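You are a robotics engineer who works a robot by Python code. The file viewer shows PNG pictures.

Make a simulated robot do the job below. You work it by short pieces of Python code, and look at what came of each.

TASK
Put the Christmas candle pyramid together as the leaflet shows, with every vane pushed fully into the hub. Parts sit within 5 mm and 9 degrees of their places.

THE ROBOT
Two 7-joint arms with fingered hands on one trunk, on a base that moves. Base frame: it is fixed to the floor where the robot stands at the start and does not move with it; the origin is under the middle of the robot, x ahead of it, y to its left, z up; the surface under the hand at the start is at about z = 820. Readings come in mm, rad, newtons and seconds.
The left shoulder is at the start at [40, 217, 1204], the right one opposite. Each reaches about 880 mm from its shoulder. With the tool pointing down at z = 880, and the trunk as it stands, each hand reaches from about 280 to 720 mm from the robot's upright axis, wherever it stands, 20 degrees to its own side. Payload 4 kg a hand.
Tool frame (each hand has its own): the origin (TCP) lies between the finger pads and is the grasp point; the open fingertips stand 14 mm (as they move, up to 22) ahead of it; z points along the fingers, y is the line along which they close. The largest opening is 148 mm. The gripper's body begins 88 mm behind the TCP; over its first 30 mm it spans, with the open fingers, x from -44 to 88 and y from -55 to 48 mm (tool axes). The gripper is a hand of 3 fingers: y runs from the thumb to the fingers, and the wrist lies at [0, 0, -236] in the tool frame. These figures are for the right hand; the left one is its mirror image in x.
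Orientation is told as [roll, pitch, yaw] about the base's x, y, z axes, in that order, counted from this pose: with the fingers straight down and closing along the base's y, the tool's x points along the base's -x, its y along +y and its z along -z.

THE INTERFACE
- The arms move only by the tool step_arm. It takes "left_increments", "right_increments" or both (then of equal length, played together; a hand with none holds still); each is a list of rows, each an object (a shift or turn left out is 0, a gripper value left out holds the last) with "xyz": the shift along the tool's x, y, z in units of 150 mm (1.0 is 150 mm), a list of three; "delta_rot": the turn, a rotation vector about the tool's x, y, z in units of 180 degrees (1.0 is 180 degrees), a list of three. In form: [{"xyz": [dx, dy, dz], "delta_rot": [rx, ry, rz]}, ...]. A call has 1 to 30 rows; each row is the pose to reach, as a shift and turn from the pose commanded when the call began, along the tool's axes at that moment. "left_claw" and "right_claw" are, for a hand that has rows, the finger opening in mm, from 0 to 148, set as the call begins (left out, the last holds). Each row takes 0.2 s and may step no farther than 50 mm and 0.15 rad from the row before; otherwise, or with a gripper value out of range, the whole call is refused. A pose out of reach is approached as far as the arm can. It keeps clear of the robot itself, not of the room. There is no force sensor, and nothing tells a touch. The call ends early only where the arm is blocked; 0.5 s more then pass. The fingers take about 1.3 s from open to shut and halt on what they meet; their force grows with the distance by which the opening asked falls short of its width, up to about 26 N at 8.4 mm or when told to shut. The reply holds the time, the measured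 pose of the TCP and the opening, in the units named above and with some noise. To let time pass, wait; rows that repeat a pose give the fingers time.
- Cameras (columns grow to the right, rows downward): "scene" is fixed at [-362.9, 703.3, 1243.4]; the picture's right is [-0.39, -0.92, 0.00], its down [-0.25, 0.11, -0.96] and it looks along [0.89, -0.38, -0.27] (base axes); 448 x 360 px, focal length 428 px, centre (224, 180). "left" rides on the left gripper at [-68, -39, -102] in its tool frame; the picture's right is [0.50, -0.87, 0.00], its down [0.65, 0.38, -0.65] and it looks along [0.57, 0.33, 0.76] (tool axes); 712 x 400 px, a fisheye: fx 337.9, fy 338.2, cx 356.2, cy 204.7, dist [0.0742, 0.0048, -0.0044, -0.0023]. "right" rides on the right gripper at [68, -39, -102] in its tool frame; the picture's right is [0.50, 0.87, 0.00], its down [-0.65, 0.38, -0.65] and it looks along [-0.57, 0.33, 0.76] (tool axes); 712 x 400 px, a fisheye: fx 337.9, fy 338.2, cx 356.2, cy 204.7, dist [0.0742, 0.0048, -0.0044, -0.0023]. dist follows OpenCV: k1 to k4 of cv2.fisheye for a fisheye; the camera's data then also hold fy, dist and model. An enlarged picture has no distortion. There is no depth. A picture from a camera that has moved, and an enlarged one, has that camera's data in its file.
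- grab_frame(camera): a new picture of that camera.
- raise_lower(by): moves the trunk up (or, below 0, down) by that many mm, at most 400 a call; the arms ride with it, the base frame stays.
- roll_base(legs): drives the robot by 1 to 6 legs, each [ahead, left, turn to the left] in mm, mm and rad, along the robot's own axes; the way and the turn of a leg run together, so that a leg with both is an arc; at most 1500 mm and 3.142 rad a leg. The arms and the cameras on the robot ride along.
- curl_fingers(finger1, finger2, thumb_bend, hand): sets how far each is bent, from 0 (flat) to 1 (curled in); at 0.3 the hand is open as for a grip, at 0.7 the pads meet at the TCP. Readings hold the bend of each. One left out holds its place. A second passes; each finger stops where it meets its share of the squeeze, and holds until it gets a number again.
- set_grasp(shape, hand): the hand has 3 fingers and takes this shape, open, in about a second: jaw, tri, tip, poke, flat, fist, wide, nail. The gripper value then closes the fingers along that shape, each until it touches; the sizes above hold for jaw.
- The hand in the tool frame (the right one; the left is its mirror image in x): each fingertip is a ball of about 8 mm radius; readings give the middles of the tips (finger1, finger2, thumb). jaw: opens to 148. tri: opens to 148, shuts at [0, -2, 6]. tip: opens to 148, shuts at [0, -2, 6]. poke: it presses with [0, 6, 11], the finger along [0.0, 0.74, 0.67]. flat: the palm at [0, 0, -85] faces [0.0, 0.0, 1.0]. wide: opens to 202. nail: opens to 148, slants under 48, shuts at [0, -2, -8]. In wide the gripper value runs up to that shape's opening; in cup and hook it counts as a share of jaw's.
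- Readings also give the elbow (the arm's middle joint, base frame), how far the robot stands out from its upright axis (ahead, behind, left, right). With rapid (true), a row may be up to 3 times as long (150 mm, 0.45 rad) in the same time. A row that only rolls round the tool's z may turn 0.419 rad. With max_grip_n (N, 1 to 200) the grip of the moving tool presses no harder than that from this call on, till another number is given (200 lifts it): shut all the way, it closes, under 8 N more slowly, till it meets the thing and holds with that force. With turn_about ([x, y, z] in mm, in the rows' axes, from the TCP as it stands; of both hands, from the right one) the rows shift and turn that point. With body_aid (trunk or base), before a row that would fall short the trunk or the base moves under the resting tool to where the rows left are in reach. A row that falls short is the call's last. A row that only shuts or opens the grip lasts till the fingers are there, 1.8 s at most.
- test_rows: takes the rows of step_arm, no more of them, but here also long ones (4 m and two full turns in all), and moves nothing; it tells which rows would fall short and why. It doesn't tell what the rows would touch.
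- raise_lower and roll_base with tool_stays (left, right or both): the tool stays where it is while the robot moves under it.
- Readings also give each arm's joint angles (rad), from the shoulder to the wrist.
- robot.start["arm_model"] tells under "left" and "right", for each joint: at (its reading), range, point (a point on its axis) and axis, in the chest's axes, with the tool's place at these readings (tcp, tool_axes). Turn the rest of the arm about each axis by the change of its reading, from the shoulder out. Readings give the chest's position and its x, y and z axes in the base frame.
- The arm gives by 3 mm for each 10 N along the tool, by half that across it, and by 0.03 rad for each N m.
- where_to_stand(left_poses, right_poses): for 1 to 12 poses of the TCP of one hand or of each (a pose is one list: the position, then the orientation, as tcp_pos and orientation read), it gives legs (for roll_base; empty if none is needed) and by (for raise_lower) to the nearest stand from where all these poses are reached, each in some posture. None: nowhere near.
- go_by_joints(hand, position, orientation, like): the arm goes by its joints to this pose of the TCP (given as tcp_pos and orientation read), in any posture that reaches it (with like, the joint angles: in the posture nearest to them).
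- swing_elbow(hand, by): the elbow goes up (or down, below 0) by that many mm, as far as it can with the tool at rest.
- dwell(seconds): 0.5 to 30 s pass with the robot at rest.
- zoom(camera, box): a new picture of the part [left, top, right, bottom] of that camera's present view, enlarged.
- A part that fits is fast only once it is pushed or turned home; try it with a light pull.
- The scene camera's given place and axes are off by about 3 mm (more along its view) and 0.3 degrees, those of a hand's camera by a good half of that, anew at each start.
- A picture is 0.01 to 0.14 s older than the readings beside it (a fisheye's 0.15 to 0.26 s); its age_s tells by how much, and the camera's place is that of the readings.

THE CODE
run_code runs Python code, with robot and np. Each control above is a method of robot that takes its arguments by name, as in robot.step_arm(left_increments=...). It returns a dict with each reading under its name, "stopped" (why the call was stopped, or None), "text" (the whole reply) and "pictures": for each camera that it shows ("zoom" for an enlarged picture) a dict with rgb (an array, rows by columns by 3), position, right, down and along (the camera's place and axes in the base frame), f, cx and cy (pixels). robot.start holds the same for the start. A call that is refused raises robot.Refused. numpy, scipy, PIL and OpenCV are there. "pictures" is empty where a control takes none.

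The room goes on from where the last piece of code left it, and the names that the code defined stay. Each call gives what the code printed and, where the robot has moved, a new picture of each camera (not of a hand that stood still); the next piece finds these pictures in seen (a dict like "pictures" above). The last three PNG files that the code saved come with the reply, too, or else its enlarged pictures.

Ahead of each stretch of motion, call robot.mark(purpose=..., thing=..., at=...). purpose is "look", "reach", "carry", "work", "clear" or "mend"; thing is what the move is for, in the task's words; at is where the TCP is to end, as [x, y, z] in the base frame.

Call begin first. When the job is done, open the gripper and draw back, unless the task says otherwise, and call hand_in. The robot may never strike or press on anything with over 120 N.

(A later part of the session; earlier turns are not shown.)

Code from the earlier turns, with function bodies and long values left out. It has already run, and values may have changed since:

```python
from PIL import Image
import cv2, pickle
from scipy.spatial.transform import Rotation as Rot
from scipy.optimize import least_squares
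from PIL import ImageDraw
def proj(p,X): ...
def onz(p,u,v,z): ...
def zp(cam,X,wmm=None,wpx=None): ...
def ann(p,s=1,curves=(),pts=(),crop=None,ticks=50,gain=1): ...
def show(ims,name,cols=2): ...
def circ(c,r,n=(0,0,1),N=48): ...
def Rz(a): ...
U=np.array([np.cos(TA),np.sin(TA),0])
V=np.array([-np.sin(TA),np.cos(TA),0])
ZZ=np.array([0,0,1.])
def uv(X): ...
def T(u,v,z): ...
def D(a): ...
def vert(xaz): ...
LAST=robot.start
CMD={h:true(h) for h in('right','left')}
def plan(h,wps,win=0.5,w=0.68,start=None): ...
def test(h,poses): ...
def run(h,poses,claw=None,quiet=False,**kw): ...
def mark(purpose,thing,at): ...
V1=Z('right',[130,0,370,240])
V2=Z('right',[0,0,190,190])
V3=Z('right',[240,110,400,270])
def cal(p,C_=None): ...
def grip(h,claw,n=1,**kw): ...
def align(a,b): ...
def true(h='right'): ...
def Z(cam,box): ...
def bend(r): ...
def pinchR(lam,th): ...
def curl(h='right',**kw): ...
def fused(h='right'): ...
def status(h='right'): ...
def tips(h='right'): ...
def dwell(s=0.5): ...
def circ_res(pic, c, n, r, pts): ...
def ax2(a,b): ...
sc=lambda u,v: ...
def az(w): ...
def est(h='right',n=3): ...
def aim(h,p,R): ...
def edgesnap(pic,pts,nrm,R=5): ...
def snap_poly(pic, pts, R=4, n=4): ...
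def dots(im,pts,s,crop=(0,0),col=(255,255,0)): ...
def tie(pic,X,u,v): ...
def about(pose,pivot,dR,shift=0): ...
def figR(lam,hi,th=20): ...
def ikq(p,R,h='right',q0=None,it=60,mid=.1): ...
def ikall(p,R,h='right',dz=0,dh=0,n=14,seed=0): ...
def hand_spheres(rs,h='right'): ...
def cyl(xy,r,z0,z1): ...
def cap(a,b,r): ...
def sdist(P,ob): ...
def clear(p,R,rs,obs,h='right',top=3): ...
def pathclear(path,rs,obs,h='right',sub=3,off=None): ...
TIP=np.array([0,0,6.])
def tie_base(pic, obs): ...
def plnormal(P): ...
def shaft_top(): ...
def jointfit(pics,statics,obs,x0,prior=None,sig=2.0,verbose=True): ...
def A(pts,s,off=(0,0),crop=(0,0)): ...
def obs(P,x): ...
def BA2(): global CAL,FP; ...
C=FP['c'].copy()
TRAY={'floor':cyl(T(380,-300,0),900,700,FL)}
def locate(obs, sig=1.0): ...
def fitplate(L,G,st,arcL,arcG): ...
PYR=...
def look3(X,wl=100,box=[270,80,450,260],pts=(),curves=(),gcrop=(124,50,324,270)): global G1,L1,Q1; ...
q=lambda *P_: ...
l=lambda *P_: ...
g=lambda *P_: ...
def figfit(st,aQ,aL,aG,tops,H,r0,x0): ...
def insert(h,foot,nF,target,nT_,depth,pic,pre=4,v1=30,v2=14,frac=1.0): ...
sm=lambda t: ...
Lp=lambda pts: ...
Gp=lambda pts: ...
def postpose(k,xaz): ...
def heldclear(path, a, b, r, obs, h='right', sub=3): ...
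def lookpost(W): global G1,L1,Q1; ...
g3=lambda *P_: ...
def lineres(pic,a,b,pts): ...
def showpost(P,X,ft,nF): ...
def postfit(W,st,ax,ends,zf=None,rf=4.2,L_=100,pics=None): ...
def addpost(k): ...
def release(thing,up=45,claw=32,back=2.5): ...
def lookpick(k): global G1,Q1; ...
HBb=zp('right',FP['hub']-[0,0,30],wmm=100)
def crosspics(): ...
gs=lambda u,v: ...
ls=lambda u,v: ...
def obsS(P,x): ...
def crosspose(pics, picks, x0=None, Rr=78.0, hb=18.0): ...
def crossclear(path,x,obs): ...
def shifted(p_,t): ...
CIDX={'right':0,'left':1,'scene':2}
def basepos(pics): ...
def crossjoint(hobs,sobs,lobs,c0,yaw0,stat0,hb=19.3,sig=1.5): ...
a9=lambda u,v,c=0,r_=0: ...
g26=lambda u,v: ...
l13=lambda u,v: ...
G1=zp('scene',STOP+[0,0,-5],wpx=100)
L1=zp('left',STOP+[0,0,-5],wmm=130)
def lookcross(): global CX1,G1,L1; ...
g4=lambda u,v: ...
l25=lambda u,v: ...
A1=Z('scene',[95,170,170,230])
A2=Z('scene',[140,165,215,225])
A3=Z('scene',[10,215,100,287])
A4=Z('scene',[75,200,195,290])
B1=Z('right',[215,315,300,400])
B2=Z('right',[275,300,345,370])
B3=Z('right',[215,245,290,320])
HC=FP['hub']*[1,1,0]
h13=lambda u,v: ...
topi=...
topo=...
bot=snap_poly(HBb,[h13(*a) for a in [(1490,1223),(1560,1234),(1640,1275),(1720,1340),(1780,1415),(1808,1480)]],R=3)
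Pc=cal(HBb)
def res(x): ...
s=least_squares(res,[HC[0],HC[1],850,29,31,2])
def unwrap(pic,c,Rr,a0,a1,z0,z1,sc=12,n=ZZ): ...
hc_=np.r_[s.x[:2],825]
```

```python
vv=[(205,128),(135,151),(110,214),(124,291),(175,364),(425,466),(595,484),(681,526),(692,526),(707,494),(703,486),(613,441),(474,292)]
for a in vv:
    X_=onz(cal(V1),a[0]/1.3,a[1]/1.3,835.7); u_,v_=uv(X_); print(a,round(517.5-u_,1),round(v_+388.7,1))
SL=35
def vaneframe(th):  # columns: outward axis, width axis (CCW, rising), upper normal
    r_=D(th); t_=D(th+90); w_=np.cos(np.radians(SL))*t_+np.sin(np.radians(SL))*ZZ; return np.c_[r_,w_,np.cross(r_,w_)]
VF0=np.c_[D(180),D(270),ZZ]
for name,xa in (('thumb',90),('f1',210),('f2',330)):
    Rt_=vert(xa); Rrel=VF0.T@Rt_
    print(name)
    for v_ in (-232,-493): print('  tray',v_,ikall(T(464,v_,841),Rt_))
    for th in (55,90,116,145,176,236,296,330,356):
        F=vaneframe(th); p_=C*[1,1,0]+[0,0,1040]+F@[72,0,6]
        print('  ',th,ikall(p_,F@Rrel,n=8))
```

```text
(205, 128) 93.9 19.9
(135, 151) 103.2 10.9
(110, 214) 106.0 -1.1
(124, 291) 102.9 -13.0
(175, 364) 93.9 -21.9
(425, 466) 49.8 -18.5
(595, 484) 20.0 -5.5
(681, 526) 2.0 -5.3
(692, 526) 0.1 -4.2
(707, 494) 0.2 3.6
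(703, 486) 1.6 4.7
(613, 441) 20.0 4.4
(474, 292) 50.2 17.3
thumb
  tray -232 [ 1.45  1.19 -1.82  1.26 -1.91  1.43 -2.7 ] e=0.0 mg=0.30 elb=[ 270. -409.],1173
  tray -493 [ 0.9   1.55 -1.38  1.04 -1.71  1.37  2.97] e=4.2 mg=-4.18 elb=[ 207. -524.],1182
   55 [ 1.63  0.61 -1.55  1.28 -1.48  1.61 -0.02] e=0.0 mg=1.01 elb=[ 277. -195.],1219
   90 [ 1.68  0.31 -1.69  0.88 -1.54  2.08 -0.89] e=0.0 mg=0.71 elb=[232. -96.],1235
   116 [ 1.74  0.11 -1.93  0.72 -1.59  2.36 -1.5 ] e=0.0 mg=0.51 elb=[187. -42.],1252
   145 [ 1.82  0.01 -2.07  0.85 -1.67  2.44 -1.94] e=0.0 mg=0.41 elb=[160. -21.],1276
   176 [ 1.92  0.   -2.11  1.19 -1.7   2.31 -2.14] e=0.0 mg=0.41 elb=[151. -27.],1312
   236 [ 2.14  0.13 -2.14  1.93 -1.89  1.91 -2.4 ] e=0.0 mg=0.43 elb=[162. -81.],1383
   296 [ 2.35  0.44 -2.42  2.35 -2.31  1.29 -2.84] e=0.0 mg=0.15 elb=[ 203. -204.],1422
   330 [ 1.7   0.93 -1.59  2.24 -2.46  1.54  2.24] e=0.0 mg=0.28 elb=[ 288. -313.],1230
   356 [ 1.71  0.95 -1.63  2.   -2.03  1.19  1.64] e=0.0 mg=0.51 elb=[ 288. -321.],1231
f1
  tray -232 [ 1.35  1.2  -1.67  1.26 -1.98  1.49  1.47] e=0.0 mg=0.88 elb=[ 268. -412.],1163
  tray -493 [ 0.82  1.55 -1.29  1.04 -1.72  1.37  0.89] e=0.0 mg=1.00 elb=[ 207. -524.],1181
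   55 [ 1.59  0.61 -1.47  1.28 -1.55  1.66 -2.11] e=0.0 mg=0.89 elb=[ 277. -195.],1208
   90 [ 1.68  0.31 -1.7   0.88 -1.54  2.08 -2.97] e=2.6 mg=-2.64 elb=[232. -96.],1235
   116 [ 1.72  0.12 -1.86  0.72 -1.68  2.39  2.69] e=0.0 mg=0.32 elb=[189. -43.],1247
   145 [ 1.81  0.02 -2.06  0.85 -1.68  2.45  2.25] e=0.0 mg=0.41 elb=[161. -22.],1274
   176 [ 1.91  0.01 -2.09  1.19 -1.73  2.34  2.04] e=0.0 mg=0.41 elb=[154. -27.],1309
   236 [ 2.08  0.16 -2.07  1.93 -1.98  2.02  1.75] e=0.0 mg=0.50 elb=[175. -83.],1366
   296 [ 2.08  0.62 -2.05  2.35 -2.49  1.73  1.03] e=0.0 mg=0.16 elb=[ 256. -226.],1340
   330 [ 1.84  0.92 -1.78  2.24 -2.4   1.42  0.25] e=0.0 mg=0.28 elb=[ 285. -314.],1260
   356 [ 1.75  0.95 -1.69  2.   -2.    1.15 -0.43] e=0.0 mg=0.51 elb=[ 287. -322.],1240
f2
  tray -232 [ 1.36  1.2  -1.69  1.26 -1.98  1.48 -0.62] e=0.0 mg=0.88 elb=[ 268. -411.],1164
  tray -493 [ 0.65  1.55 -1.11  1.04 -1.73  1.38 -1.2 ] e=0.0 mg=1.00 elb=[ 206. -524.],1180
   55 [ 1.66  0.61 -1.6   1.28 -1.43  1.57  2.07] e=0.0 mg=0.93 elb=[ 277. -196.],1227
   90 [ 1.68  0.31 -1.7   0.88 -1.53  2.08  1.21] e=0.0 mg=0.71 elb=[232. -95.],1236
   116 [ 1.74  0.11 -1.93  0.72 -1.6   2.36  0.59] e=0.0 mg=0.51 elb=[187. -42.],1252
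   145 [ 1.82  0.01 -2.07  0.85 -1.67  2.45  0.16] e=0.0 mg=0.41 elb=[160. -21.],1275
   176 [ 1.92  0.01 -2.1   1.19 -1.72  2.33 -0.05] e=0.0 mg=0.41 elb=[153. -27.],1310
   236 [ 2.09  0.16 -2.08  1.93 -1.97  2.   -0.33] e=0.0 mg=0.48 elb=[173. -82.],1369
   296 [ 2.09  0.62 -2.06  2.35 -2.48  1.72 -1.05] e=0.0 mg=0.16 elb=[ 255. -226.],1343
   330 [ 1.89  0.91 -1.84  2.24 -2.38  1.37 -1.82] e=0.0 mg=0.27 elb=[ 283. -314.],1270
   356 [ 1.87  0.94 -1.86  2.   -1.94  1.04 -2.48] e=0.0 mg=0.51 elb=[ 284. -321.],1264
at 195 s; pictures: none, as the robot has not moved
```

```python
for k in ('xboss','xarm45','xarm135'): TRAY.pop(k,None)
PYR['shaft']=cap(C,C+[0,0,194],3.5); PYR['xboss']=cyl(C,11,964,983.5)
for a_ in (40.7,130.7): PYR['xarm%d'%a_]=cap(C+[0,0,96]+D(a_)*82,C+[0,0,96]-D(a_)*82,9)
HC=np.r_[(s.x[:2]+FP['hub'][:2])/2,825]; TRAY['hub']=cyl(HC,32,825,848.5)
ERR=np.array([-1.5,-1.3,.3])
p,R=CMD['right']
path=plan('right',[(p+[0,0,1.5],R,6),(p+[0,0,32],R,110)],win=.3)
print(len(path),pathclear(path[1:],30,PYR)[:3])
mark('clear','green cross',path[-1][0]); run('right',path,claw=80,quiet=True)
pg=HC+[0,0,15+6]-ERR; Rg=vert(210)
w=[(p+D(305)*70+[0,0,42],R,200),(T(290,-150,985),Rg,240),(T(320,-280,930),Rg,220),(pg+[0,0,36],Rg,160),(pg+[0,0,14],Rg,100),(pg,Rg,50)]
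path=plan('right',w,win=.45); pc=pathclear(path,48,PYR); pc2=pathclear(path,48,TRAY); print(len(path),pc[:3],pc2[:4])
r=test('right',path)
assert 'every row' in r['text'] and pc[0][0]>8 and pc2[0][0]>3
mark('reach','hub',pg); run('right',path)
pt,Rt=fused(); tc=pt+Rt@TIP; print('tips centre - hub',(tc-HC).round(1))
Q1=Z('right',[236,70,476,310]); Q2=Z('right',[280,70,430,170])
show([ann(cal(Q1),1.3,pts=[tc,FP['hub']],curves=[circ(tc*[1,1,0]+[0,0,848],30.2)]),ann(cal(Q2),1.3)],'a.png')
true('left'); GS=zp('scene',C+[0,0,150],wpx=100); LS=zp('left',C+[0,0,150],wmm=200)
show([ann(cal(GS),2.5,pts=[C+[0,0,194]]),ann(cal(LS),1.26,pts=[C+[0,0,194]])],'b.png',cols=1)
```

```text
5 [(0.9, 'xarm130', 'tht', 0), (5.5, 'xarm40', 'f1t', 0), (8.4, 'shaft', 'palm', 0)]
16 [(29.2, 'shaft', 'f2t', 1), (29.7, 'xboss', 'f1t', 1), (30.6, 'ten0', 'tht', 1)] [(7.1, 'hub', 'f2t', 14), (7.4, 'floor', 'f2t', 15), (17.5, 'cand3', 'f1m', 11), (21.1, 'ccup3', 'f1d', 15)]
16 rows: every row is in reach
right fingertips at the last pose, as now bent (base frame): [[633.0, -141.0, 841.0], [691.0, -83.0, 841.0], [711.0, -163.0, 840.0]]
t=202.0 right uv=[ 321.03 -292.62] z=846.6 err=[-2.33 -1.31  0.89] rot=[ 0.01 -0.03 -0.05] w=78.6 bend=[0.48, 0.48, 0.49] q=[0.976, 1.573, -1.353, 1.988, -2.149, 1.449, 1.869] elbow=[ 204. -531.],1182.2 chest=1193.3 stopped=None
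tips centre - hub [-0.8 -0.  15.6]
at 202 s; pictures: scene, right, a.png, b.png
```

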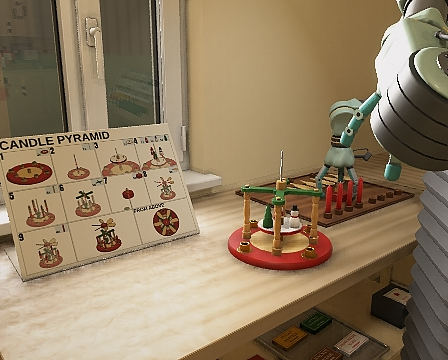

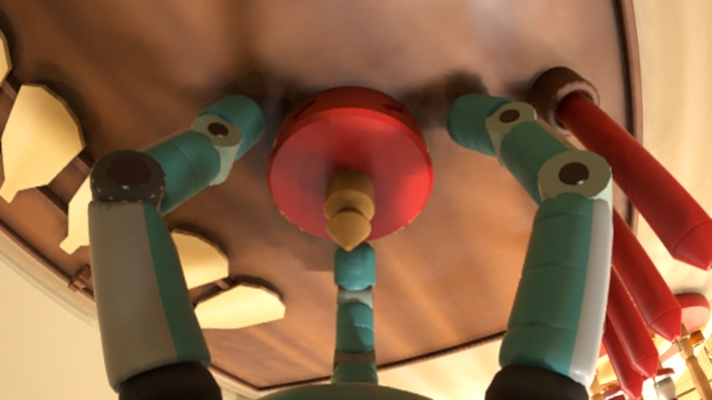

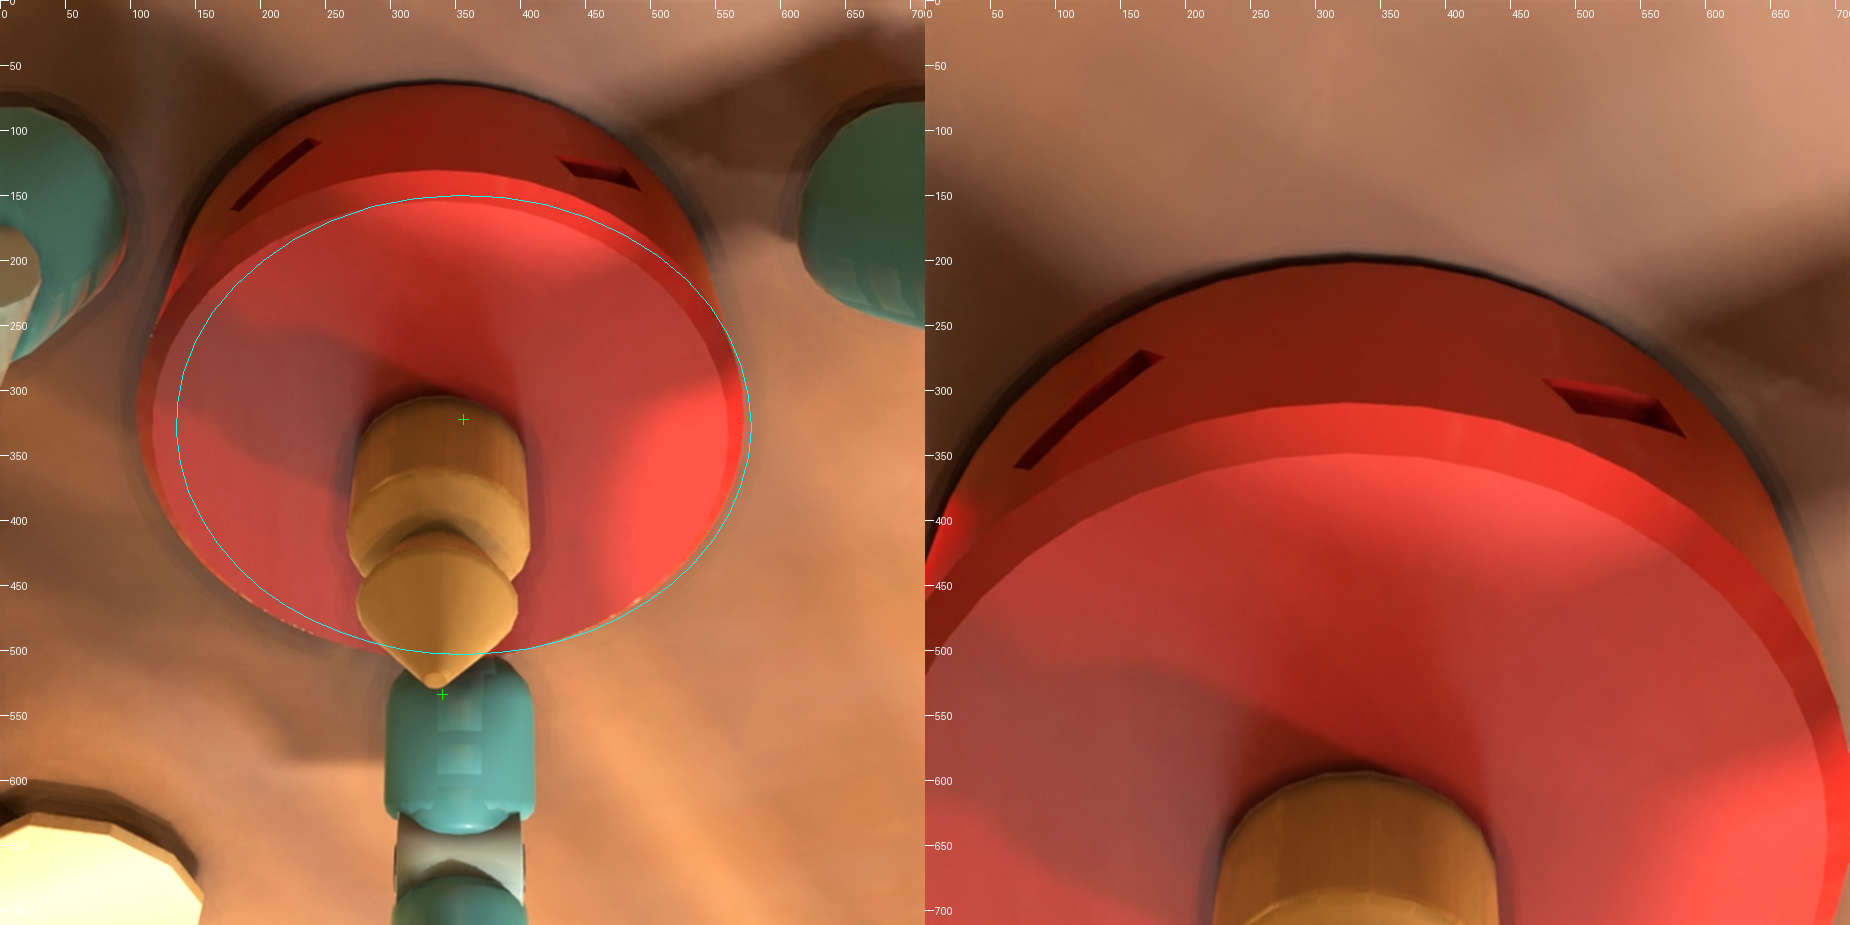

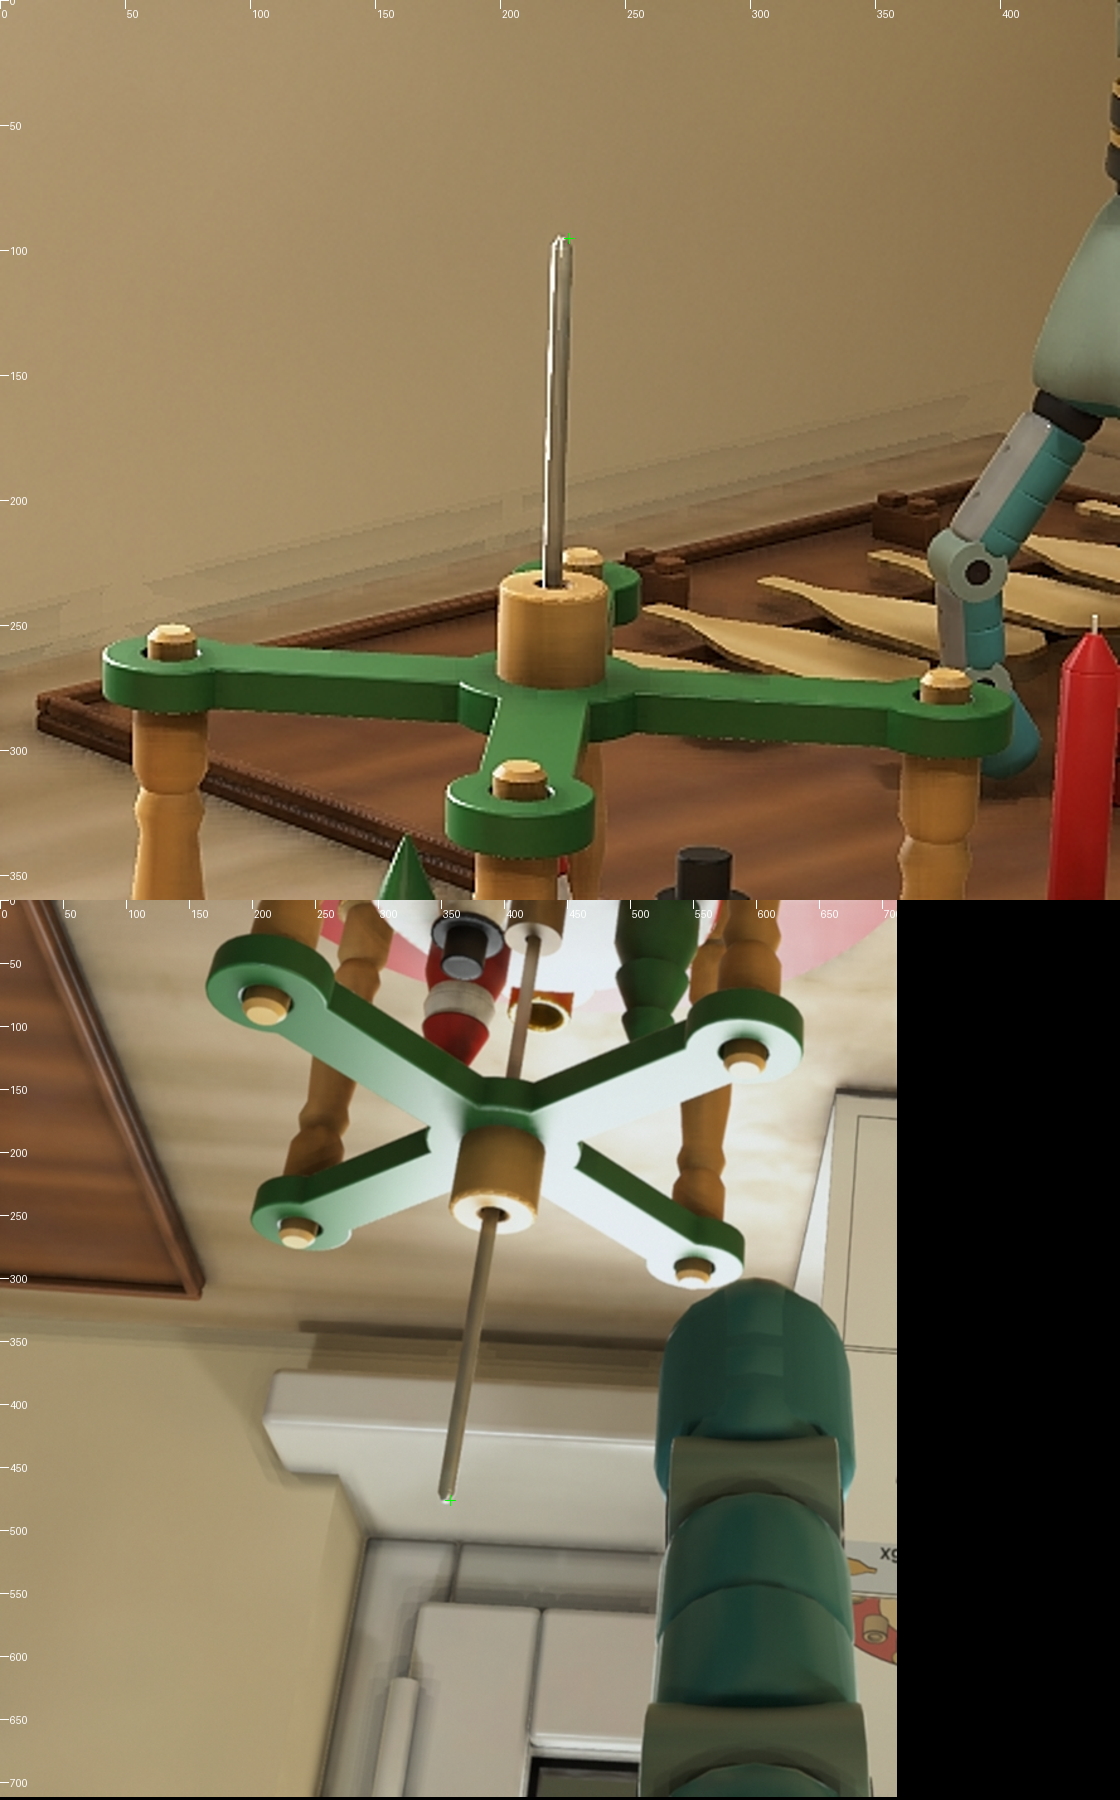

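```python
p,R=CMD['right']; rt=np.array(Q1['right'])*[1,1,0]; rt/=np.linalg.norm(rt)
p1=p-rt*2.2
run('right',[(p1,R),(p1,R)],claw=0,max_grip_n=10)
r=grip('right',0) if LAST['right_width']>68 else None
print(LAST['right_fingertips'])
HG0=Z('right',[236,70,476,310])
Rh=vert(235.7); ERP=np.array([-1.0,-1.4,1.4]); ph=C+D(0)*1.8+[0,0,194+10+15.6+6]-ERP
p,R=CMD['right']
w=[(p+[0,0,12],R,60),(p+[0,0,55],R,170),(T(320,-240,975),R,230),(T(278,-90,1075),vert(225),240),(T(215,45,1100),Rh,240),(ph+[0,0,9],Rh,170),(ph,Rh,50)]
path=plan('right',w,win=.5); print(len(path))
ob_={**PYR,**{k:v for k,v in TRAY.items() if k not in('hub','knob','floor')}}
print(pathclear(path,40,ob_)[:3]); print(heldclear(path,(-22,0,12),(22,0,12),10,ob_),heldclear(path,(0,-22,12),(0,22,12),10,ob_))
r=test('right',path); ann(cal(HG0),1.3).save('a.png')
```

```text
t=203.0 right uv=[ 324.22 -294.13] z=846.7 err=[-0.97 -1.39  0.96] rot=[ 0.02 -0.04 -0.05] w=55.7 bend=[0.53, 0.54, 0.55] q=[0.976, 1.574, -1.351, 1.977, -2.145, 1.449, 1.857] elbow=[ 206. -527.],1183.3 chest=1193.3 stopped=None
[[33.9, 19.2, 7.1], [-32.8, 19.1, 6.1], [-0.8, -36.8, 7.5]]
17
[(21.8, 'cand3', 'f1m', 2), (27.7, 'wick3', 'f1m', 2), (29.3, 'ccup3', 'f1d', 0)]
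[(5.9, 'shaft', 16), (52.9, 'cand3', 4), (54.8, 'ccup3', 0), (58.2, 'wick3', 4), (61.5, 'cand2', 5)] [(5.9, 'shaft', 16), (58.5, 'ccup3', 0), (61.8, 'cand2', 4), (63.4, 'cand3', 2), (67.0, 'wick2', 4)]
17 rows: every row is in reach
right fingertips at the last pose, as now bent (base frame): [[418.0, 189.0, 1078.0], [441.0, 252.0, 1080.0], [482.0, 202.0, 1078.0]]
at 203 s; pictures: scene, right, a.png
```

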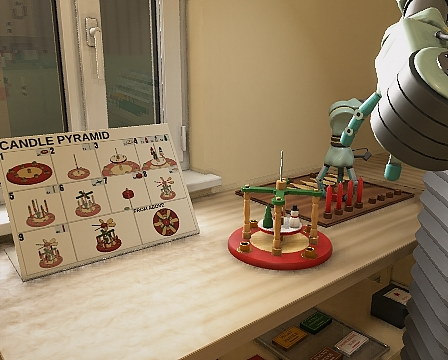

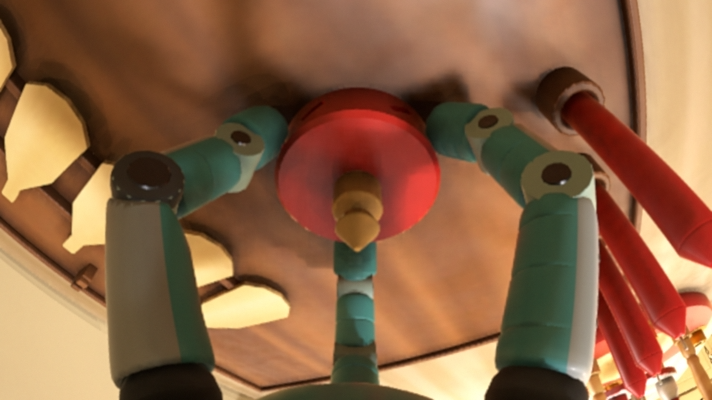

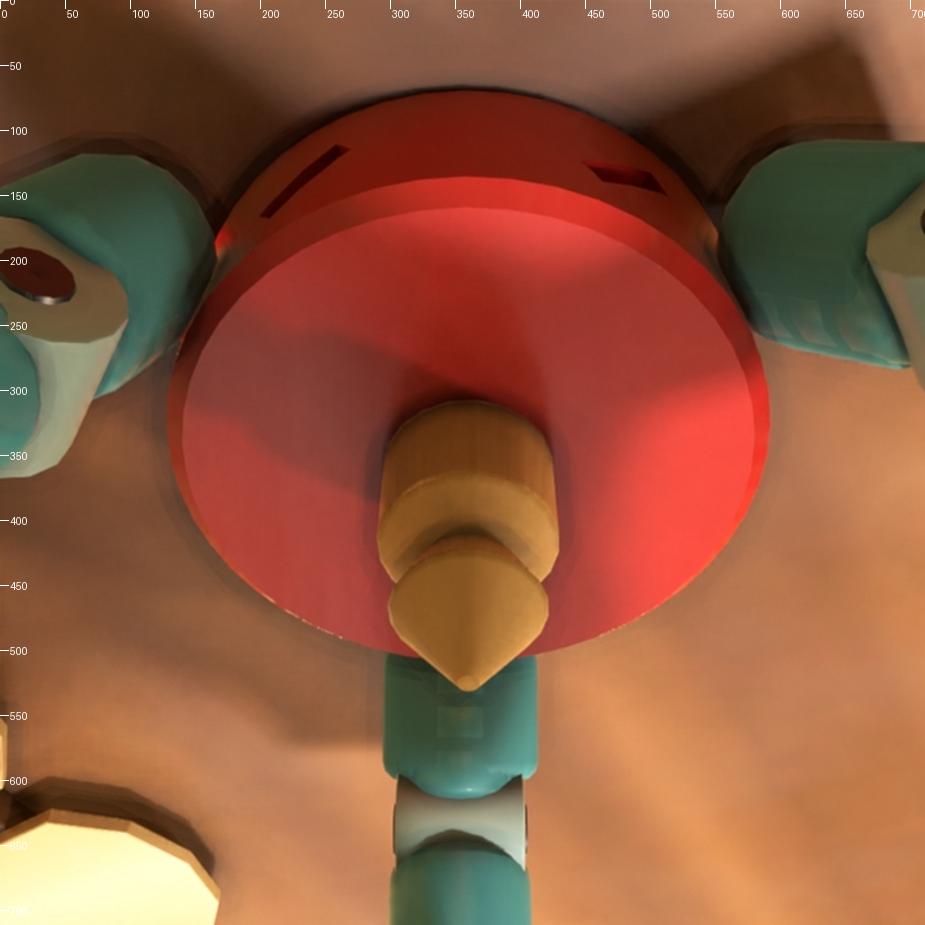

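```python
mark('carry','hub',ph-[0,0,30])
run('right',path)
def lookhub(X,wl=100):
    global Q1,L1,G1
    true('left'); Q1=Z('right',[236,40,476,280]); G1=zp('scene',X,wpx=75); L1=zp('left',X,wmm=wl)
    show([ann(cal(Q1),1.3),ann(cal(L1),1.3)],'a.png'); ann(cal(G1),5,crop=(110,40,340,300)).save('b.png')
lookhub(C+[0,0,215])
```

```text
t=207.8 right uv=[183.26  97.65] z=1085.6 err=[-0.72 -1.26  1.93] rot=[ 0.18  0.03 -0.03] w=56.9 bend=[0.54, 0.55, 0.55] q=[1.686, 0.497, -1.325, 1.679, -2.314, 2.351, 1.73] elbow=[ 265. -161.],1244.1 chest=1194.3 stopped=None
at 208 s; pictures: scene, right, a.png, b.png
```

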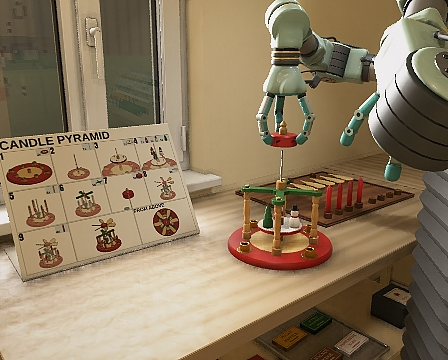

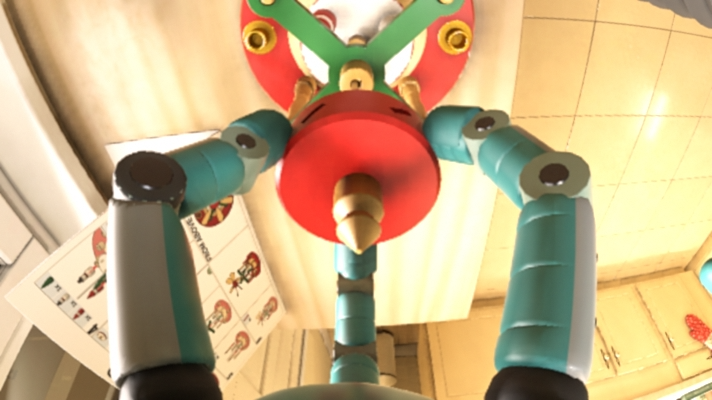

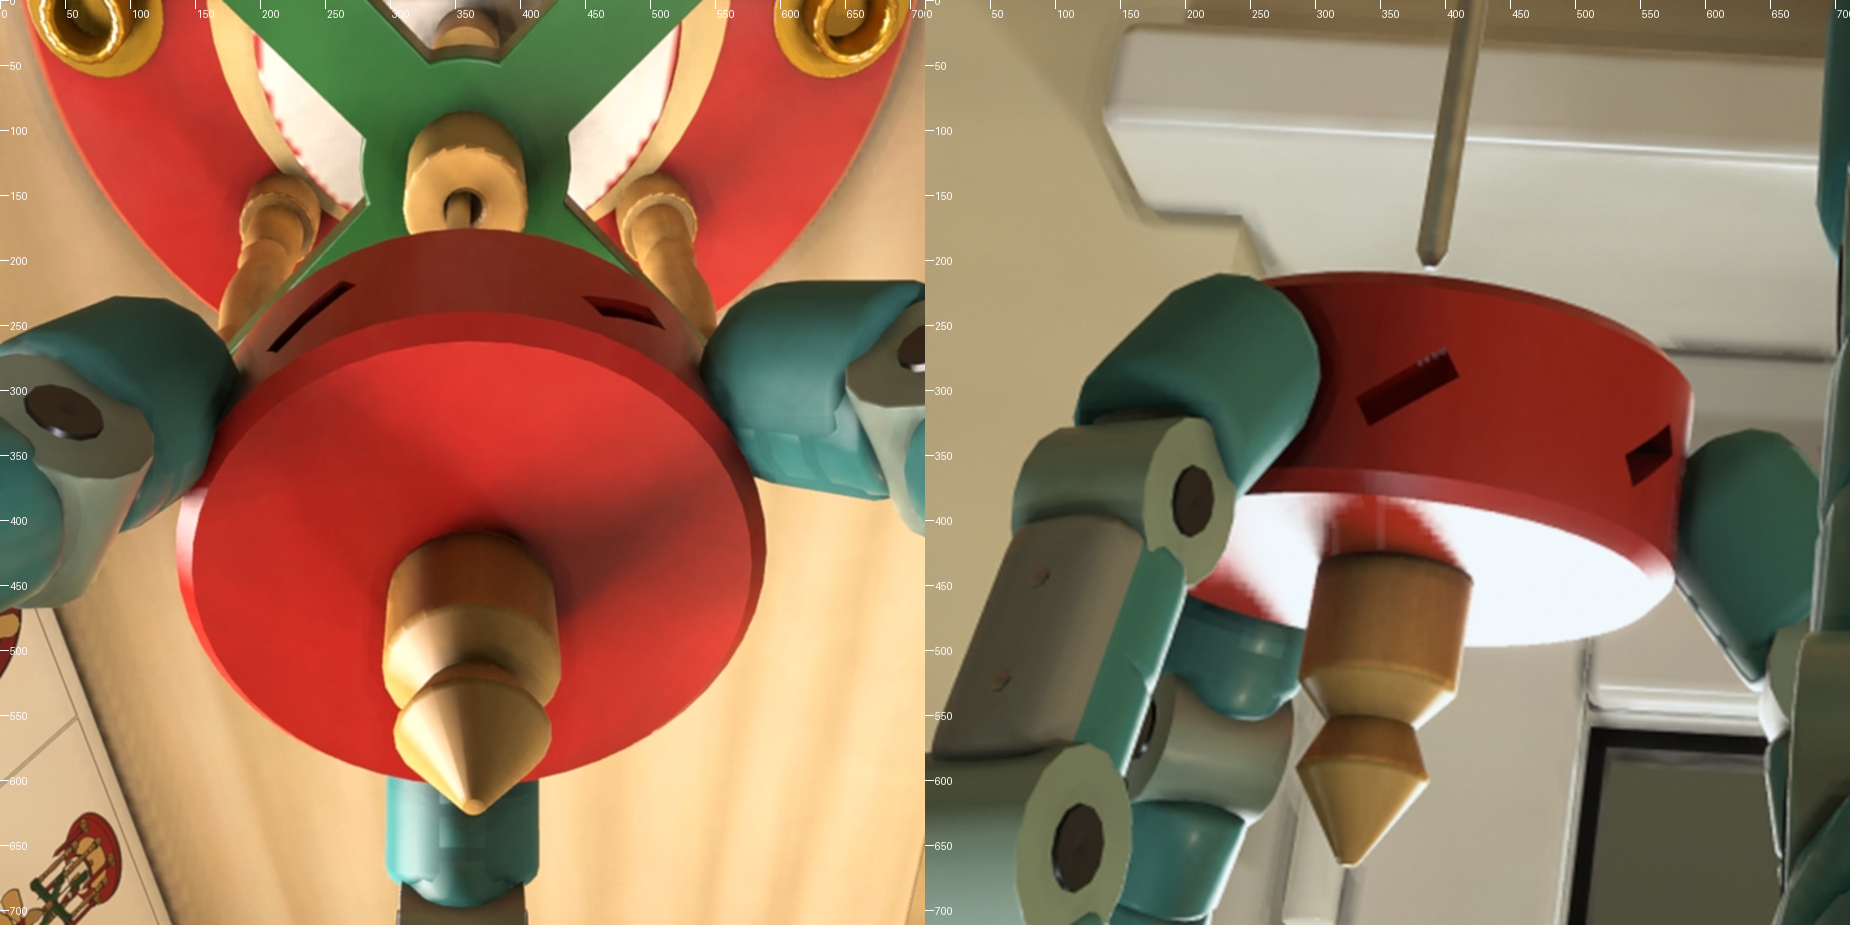

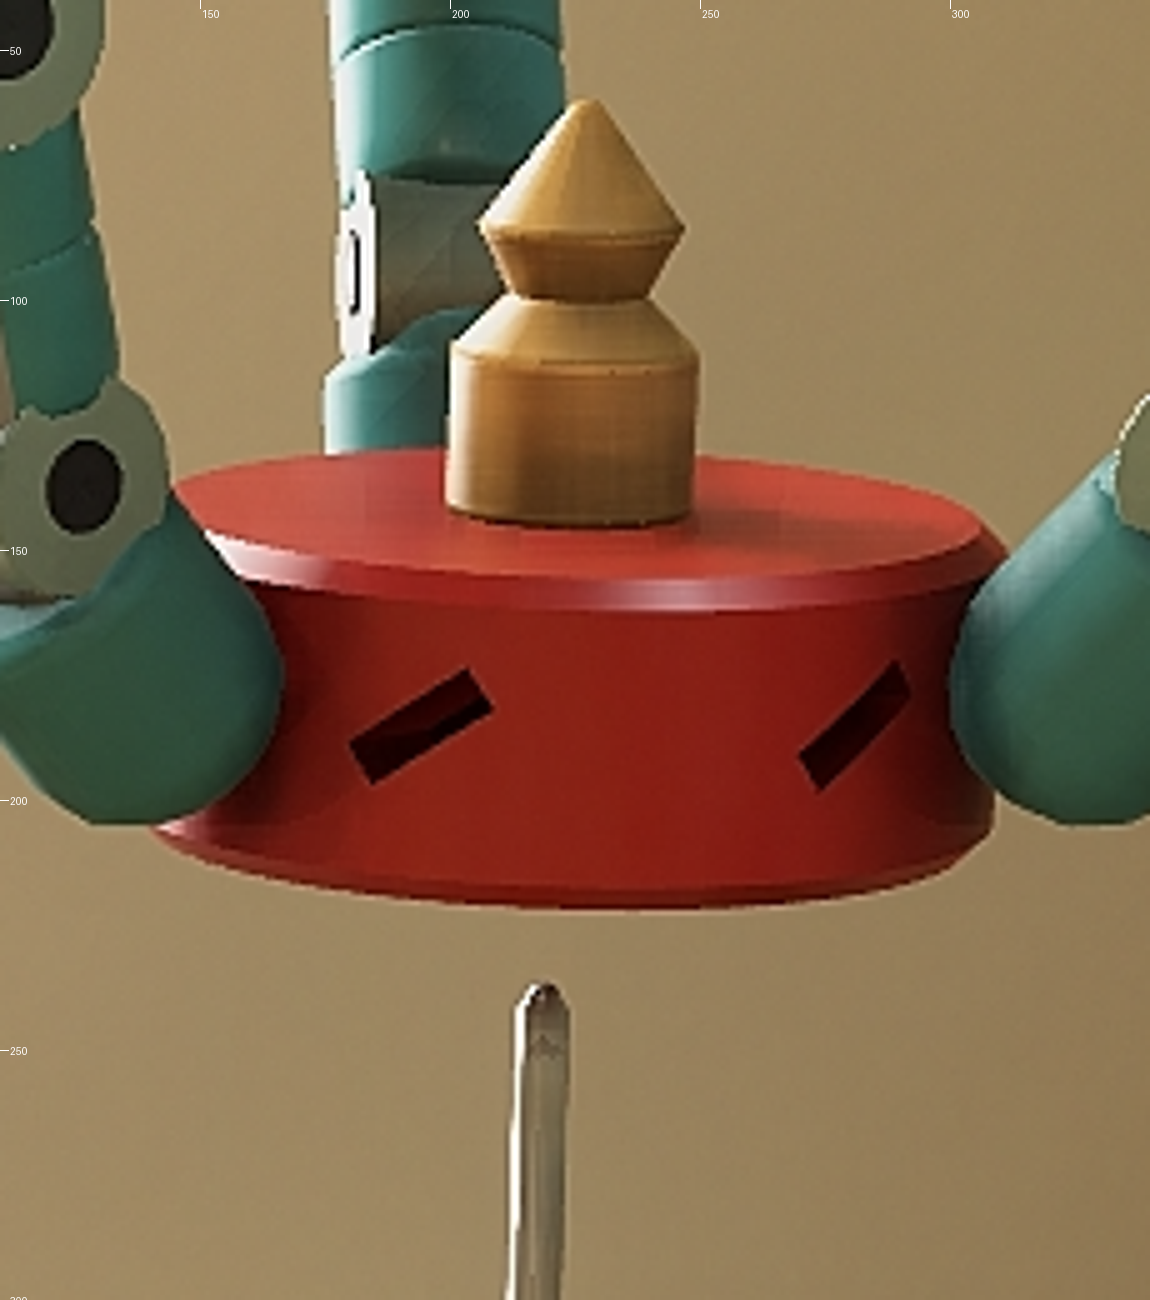

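```python
g5=lambda *P_:A(P_,5,crop=(110,40))
HM=dict(R=32.,a=5.4,b=1.75,sl=35.,zt=11.5,zc=9.5,Rt=30.,zb=-11.5,ztip=43.5)
def rotz(a): return Rz(np.radians(a))
def hubR(x): return Rot.from_rotvec([x[3],x[4],0]).as_matrix()@np.c_[D(np.degrees(x[5])),D(np.degrees(x[5])+90),ZZ]
def slotcorners(k,M=HM):
    s_=np.radians(M['sl']); out=[]
    for w_,n_ in ((-1,1),(1,1),(1,-1),(-1,-1)):   # CW-top, CCW-top, CCW-bottom, CW-bottom
        t=w_*M['a']*np.cos(s_)-n_*M['b']*np.sin(s_); z=w_*M['a']*np.sin(s_)+n_*M['b']*np.cos(s_)
        out.append(rotz(60*k)@[np.sqrt(M['R']**2-t*t),t,z])
    return np.array(out)
sl_obs=[(G1,0,g5((348,744),(468,667),(494,708),(373,785))),(G1,1,g5((797,756),(897,659),(912,691),(820,793))),
 (L1,1,l((1460,375),(1368,426),(1356,401),(1445,348))),(L1,0,l((1672,458),(1633,487),(1624,455),(1670,424))),
 (Q1,3,q((356,285),(277,352),(266,351),(344,281))),(Q1,2,q((665,329),(599,317),(582,296),(648,306)))]
tip_obs=[(G1,g5(585,102)),(L1,l(1350,865)),(Q1,q(474,807))]
arcs=[(Q1,'t',snap_poly(Q1,q((193,560),(215,470),(290,390),(380,352),(475,341),(570,352),(660,395),(730,470),(753,560),(735,650),(670,730),(590,770)),R=3)),
 (Q1,'c',snap_poly(Q1,q((250,400),(320,347),(400,319),(475,311),(560,320),(640,352),(710,410)),R=3)),
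 (G1,'t',snap_poly(G1,g5((230,541),(350,563),(500,576),(650,581),(800,574),(920,556)),R=2)),
 (G1,'c',snap_poly(G1,g5((280,583),(400,600),(550,610),(700,611),(850,602),(950,585)),R=2)),
 (G1,'t',snap_poly(G1,g5((720,456),(820,467),(920,490),(970,515)),R=2)),
 (G1,'b',snap_poly(G1,g5((230,866),(350,892),(500,906),(650,910),(800,903),(900,886)),R=2)),
 (L1,'t',snap_poly(L1,l((1260,492),(1380,494),(1500,511),(1600,541),(1655,580),(1640,618),(1560,641),(1490,646)),R=3)),
 (L1,'b',snap_poly(L1,l((1300,276),(1380,272),(1470,279),(1560,298),(1630,327)),R=3))]
keys=['R','a','b','sl','zt','zc','Rt','zb','ztip']
def res(z):
    x=z[:6]; sh=z[6:15].reshape(3,3); tipS=z[15:18]; M=dict(zip(keys,z[18:])); Rh_=hubR(x); c=x[:3]
    r=list(sh.ravel()/1.5*.7); PP={id(p_):shifted(p_,sh[CIDX[p_['cam']]]) for p_ in (Q1,L1,G1)}
    sc=lambda p_:p_['f']/np.linalg.norm(c-p_['position'])*.15
    for pic,k,px in sl_obs: r+=list(((proj(PP[id(pic)],slotcorners(k,M)@Rh_.T+c)-px)/sc(pic)).ravel())
    for pic,px in tip_obs: r+=list((proj(PP[id(pic)],c+Rh_[:,2]*M['ztip'])[0]-px)/sc(pic))
    for pic,kk,px in arcs:
        zz,rr={'t':(M['zt'],M['Rt']),'c':(M['zc'],M['R']),'b':(M['zb'],M['Rt'])}[kk]
        r+=[e/sc(pic)/2 for e in circ_res(PP[id(pic)],c+Rh_[:,2]*zz,Rh_[:,2],rr,px)]
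    r+=list((proj(PP[id(G1)],tipS)[0]-g5(543,985))/sc(G1))+list((proj(PP[id(L1)],tipS)[0]-l(1430,268))/sc(L1))
    r.append((tipS[2]-1053.4)/1)
    return r
z0=np.r_[C+[2,0,216],0,0,np.radians(115.7),np.zeros(9),C+[2,0,194],[HM[k] for k in keys]]
s=least_squares(res,z0,loss='soft_l1'); z=s.x
print('rms',np.sqrt(np.mean(s.fun**2)).round(2),'max',np.abs(s.fun).max().round(1),np.argmax(np.abs(s.fun))); print(dict(zip(keys,z[18:].round(2)))); print('shifts',z[6:15])
Rh_=hubR(z); print('yaw',np.degrees(z[5]),'tilt',np.degrees(Rh_[:2,2])); und_=z[:3]+Rh_[:,2]*z[18+7]; print('under-tip',und_-z[15:18],'tip-C',z[15:18]-C); print(s.fun[9:57].round(1))
```

```text
code138:9: RuntimeWarning: invalid value encountered in sqrt
  out.append(rotz(60*k)@[np.sqrt(M['R']**2-t*t),t,z])
rms 35.06 max 220.6 15
{'R': np.float64(61.7), 'a': np.float64(4.69), 'b': np.float64(1.65), 'sl': np.float64(42.44), 'zt': np.float64(5.19), 'zc': np.float64(8.3), 'Rt': np.float64(30.63), 'zb': np.float64(-19.32), 'ztip': np.float64(35.88)}
shifts [ -0.   -48.55  84.65   3.58 -77.94 107.04  -2.06 -66.98 107.41]
yaw 152.73750495015344 tilt [-0.08 -0.55]
under-tip [-3.48  1.86 12.59] tip-C [ 18.87 -77.95 296.75]
[218.5   4.4 207.5  -2.6 208.5  -6.6 220.6   0.6  -7.6  -2.   -8.5   1.4  -1.9   1.9  -4.5  -3.7 172.4   7.2 194.2   3.9 190.2   1.3 171.9   6.3  -1.2 -61.6
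 -24.1 -46.4 -30.5 -43.1 -12.6 -56.6   0.1   0.1   0.1   0.    0.1   0.    0.1   0.1   0.    0.1   0.1   0.1   0.1   0.    0.    0. ]
at 208 s; pictures: none, as the robot has not moved
```

```python
def hubcurves(c,Rh_,M=HM,ks=range(6)):
    cv=[circ(c+Rh_[:,2]*M['zt'],M['Rt'],Rh_[:,2]),circ(c+Rh_[:,2]*M['zc'],M['R'],Rh_[:,2]),circ(c+Rh_[:,2]*M['zb'],M['Rt'],Rh_[:,2])]
    for k in ks: S=slotcorners(k,M)@Rh_.T+c; cv.append(np.r_[S,S[:1]])
    return cv
print(np.array(res(z0))[9:57].round(0))
print(slotcorners(0),slotcorners(1))
cv=hubcurves(z0[:3],hubR(z0),ks=(0,1,2,3))
show([ann(cal(Q1),1.3,curves=cv),ann(cal(L1),1.3,curves=cv)],'a.png')
```

```text
[  -4.   16.   -5.   18.   -5.   18.   -5.   17. -225.   11. -216.   22. -210.   26. -225.   13.  184.   49.  229.   32.  233.   27.  195.   45.    2.  -21.
    2.  -19.    4.  -19.    2.  -19.  156.  312.  266.  266.  283.  249.  175.  300.  -87.  279.   14.  294.   36.  293.  -63.  282.]
[[31.54 -5.43 -1.66]
 [31.82  3.42  4.53]
 [31.54  5.43  1.66]
 [31.82 -3.42 -4.53]] [[31.63 -4.85 -1.66]
 [31.75  4.    4.53]
 [31.43  6.    1.66]
 [31.87 -2.84 -4.53]]
at 208 s; pictures: a.png
```

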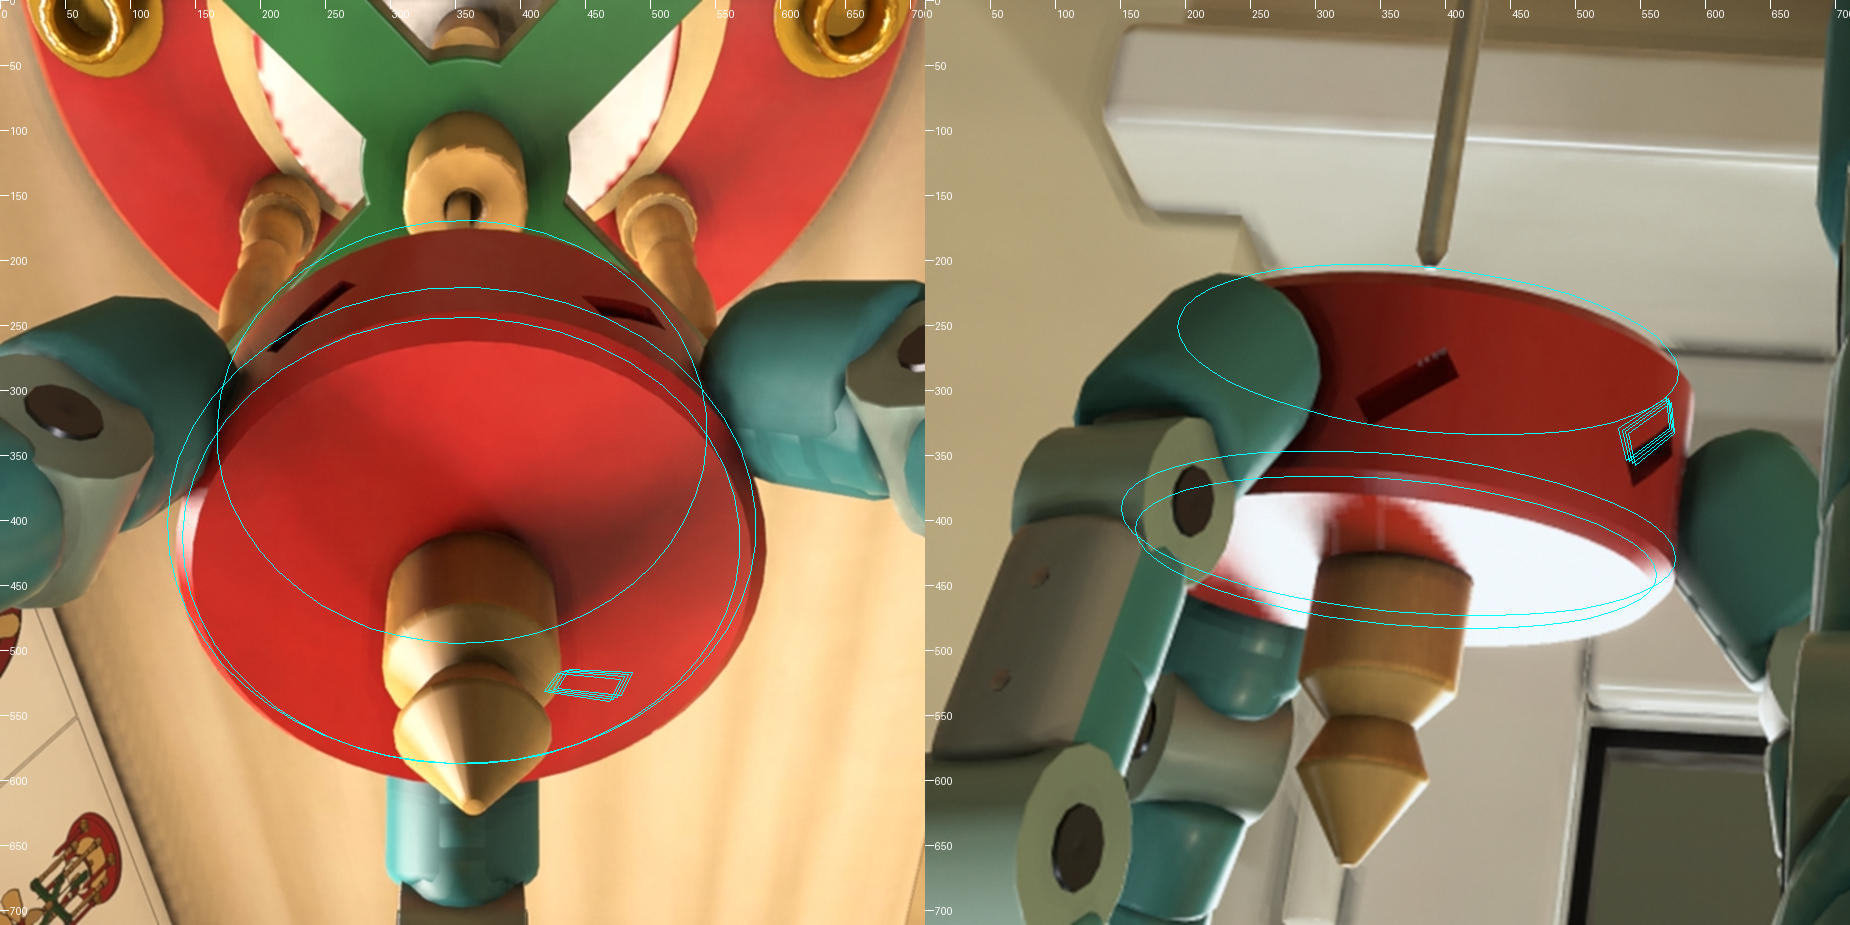

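```python
rotz=lambda a:Rz(a)
s=least_squares(res,z0,loss='soft_l1'); z=s.x
print('rms',np.sqrt(np.mean(s.fun**2)).round(2),'max',np.abs(s.fun).max().round(1),np.argmax(np.abs(s.fun))); print(dict(zip(keys,z[18:].round(2).tolist()))); print('shifts',z[6:15])
Rh_=hubR(z); print('yaw',np.degrees(z[5]),'tilt',np.degrees(Rh_[:2,2])); und_=z[:3]+Rh_[:,2]*z[18+7]; print('under-tip',und_-z[15:18],'tip-C',z[15:18]-C); print(s.fun[9:63].round(1))
```

```text
rms 0.55 max 3.7 34
{'R': 31.98, 'a': 5.41, 'b': 1.7, 'sl': 35.77, 'zt': 11.1, 'zc': 9.05, 'Rt': 30.06, 'zb': -12.91, 'ztip': 41.11}
shifts [ 0.48 -0.56  0.44 -2.08  0.33  1.    0.98 -0.24  0.29]
yaw 116.78418312543391 tilt [ 0.04 -0.6 ]
under-tip [-3.39  1.73 12.26] tip-C [  4.45  -0.73 193.76]
[ 0.5  0.2  0.1  0.5  0.1 -0.1 -0.3  0.1  0.6  0.1 -0.6 -0.2 -0.3  1.2 -0.4 -0.4 -0.7  0.6  0.9  0.2 -0.3 -1.3  0.3 -0.   1.  -3.7 -0.5  0.1  1.   1.3  0.2
 -0.3  0.2  0.2 -0.2  1.6 -0.1  1.4 -2.6  0.3  1.1  0.5  2.1 -1.  -1.   0.3  0.6  0.8  0.5  0.4 -1.3 -0.2 -0.   0.5]
at 208 s; pictures: none, as the robot has not moved
```

```python
HM.update(R=32.,a=5.4,b=1.72,sl=35.3,zt=11.1,zc=9.05,Rt=30.05,zb=-12.9,ztip=41.1)
p,R=CMD['right']; pv=p+[0,0,-21.6]
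dR=Rz(-1.0)@align(Rh_[:,2],ZZ)
p1,R1=about((p,R),pv,dR,np.array([3.1,-1.6,0]))
path=plan('right',[(p1-[0,0,6],R1,15,.1),(p1-[0,0,10],R1,12),(p1-[0,0,17],R1,14),(p1+[-2,.4,-27.3],R1,16)],win=.35); print(len(path))
run('right',path); lookhub(C+[0,0,190])
```

```text
12
t=210.8 right uv=[183.28  96.18] z=1058.6 err=[-1.41 -1.7   2.32] rot=[ 0.18 -0.24  0.06] w=56.9 bend=[0.54, 0.55, 0.55] q=[1.632, 0.504, -1.332, 1.705, -2.337, 2.321, 1.772] elbow=[ 267. -162.],1223.9 chest=1194.3 stopped=None
at 211 s; pictures: scene, right, a.png, b.png
```

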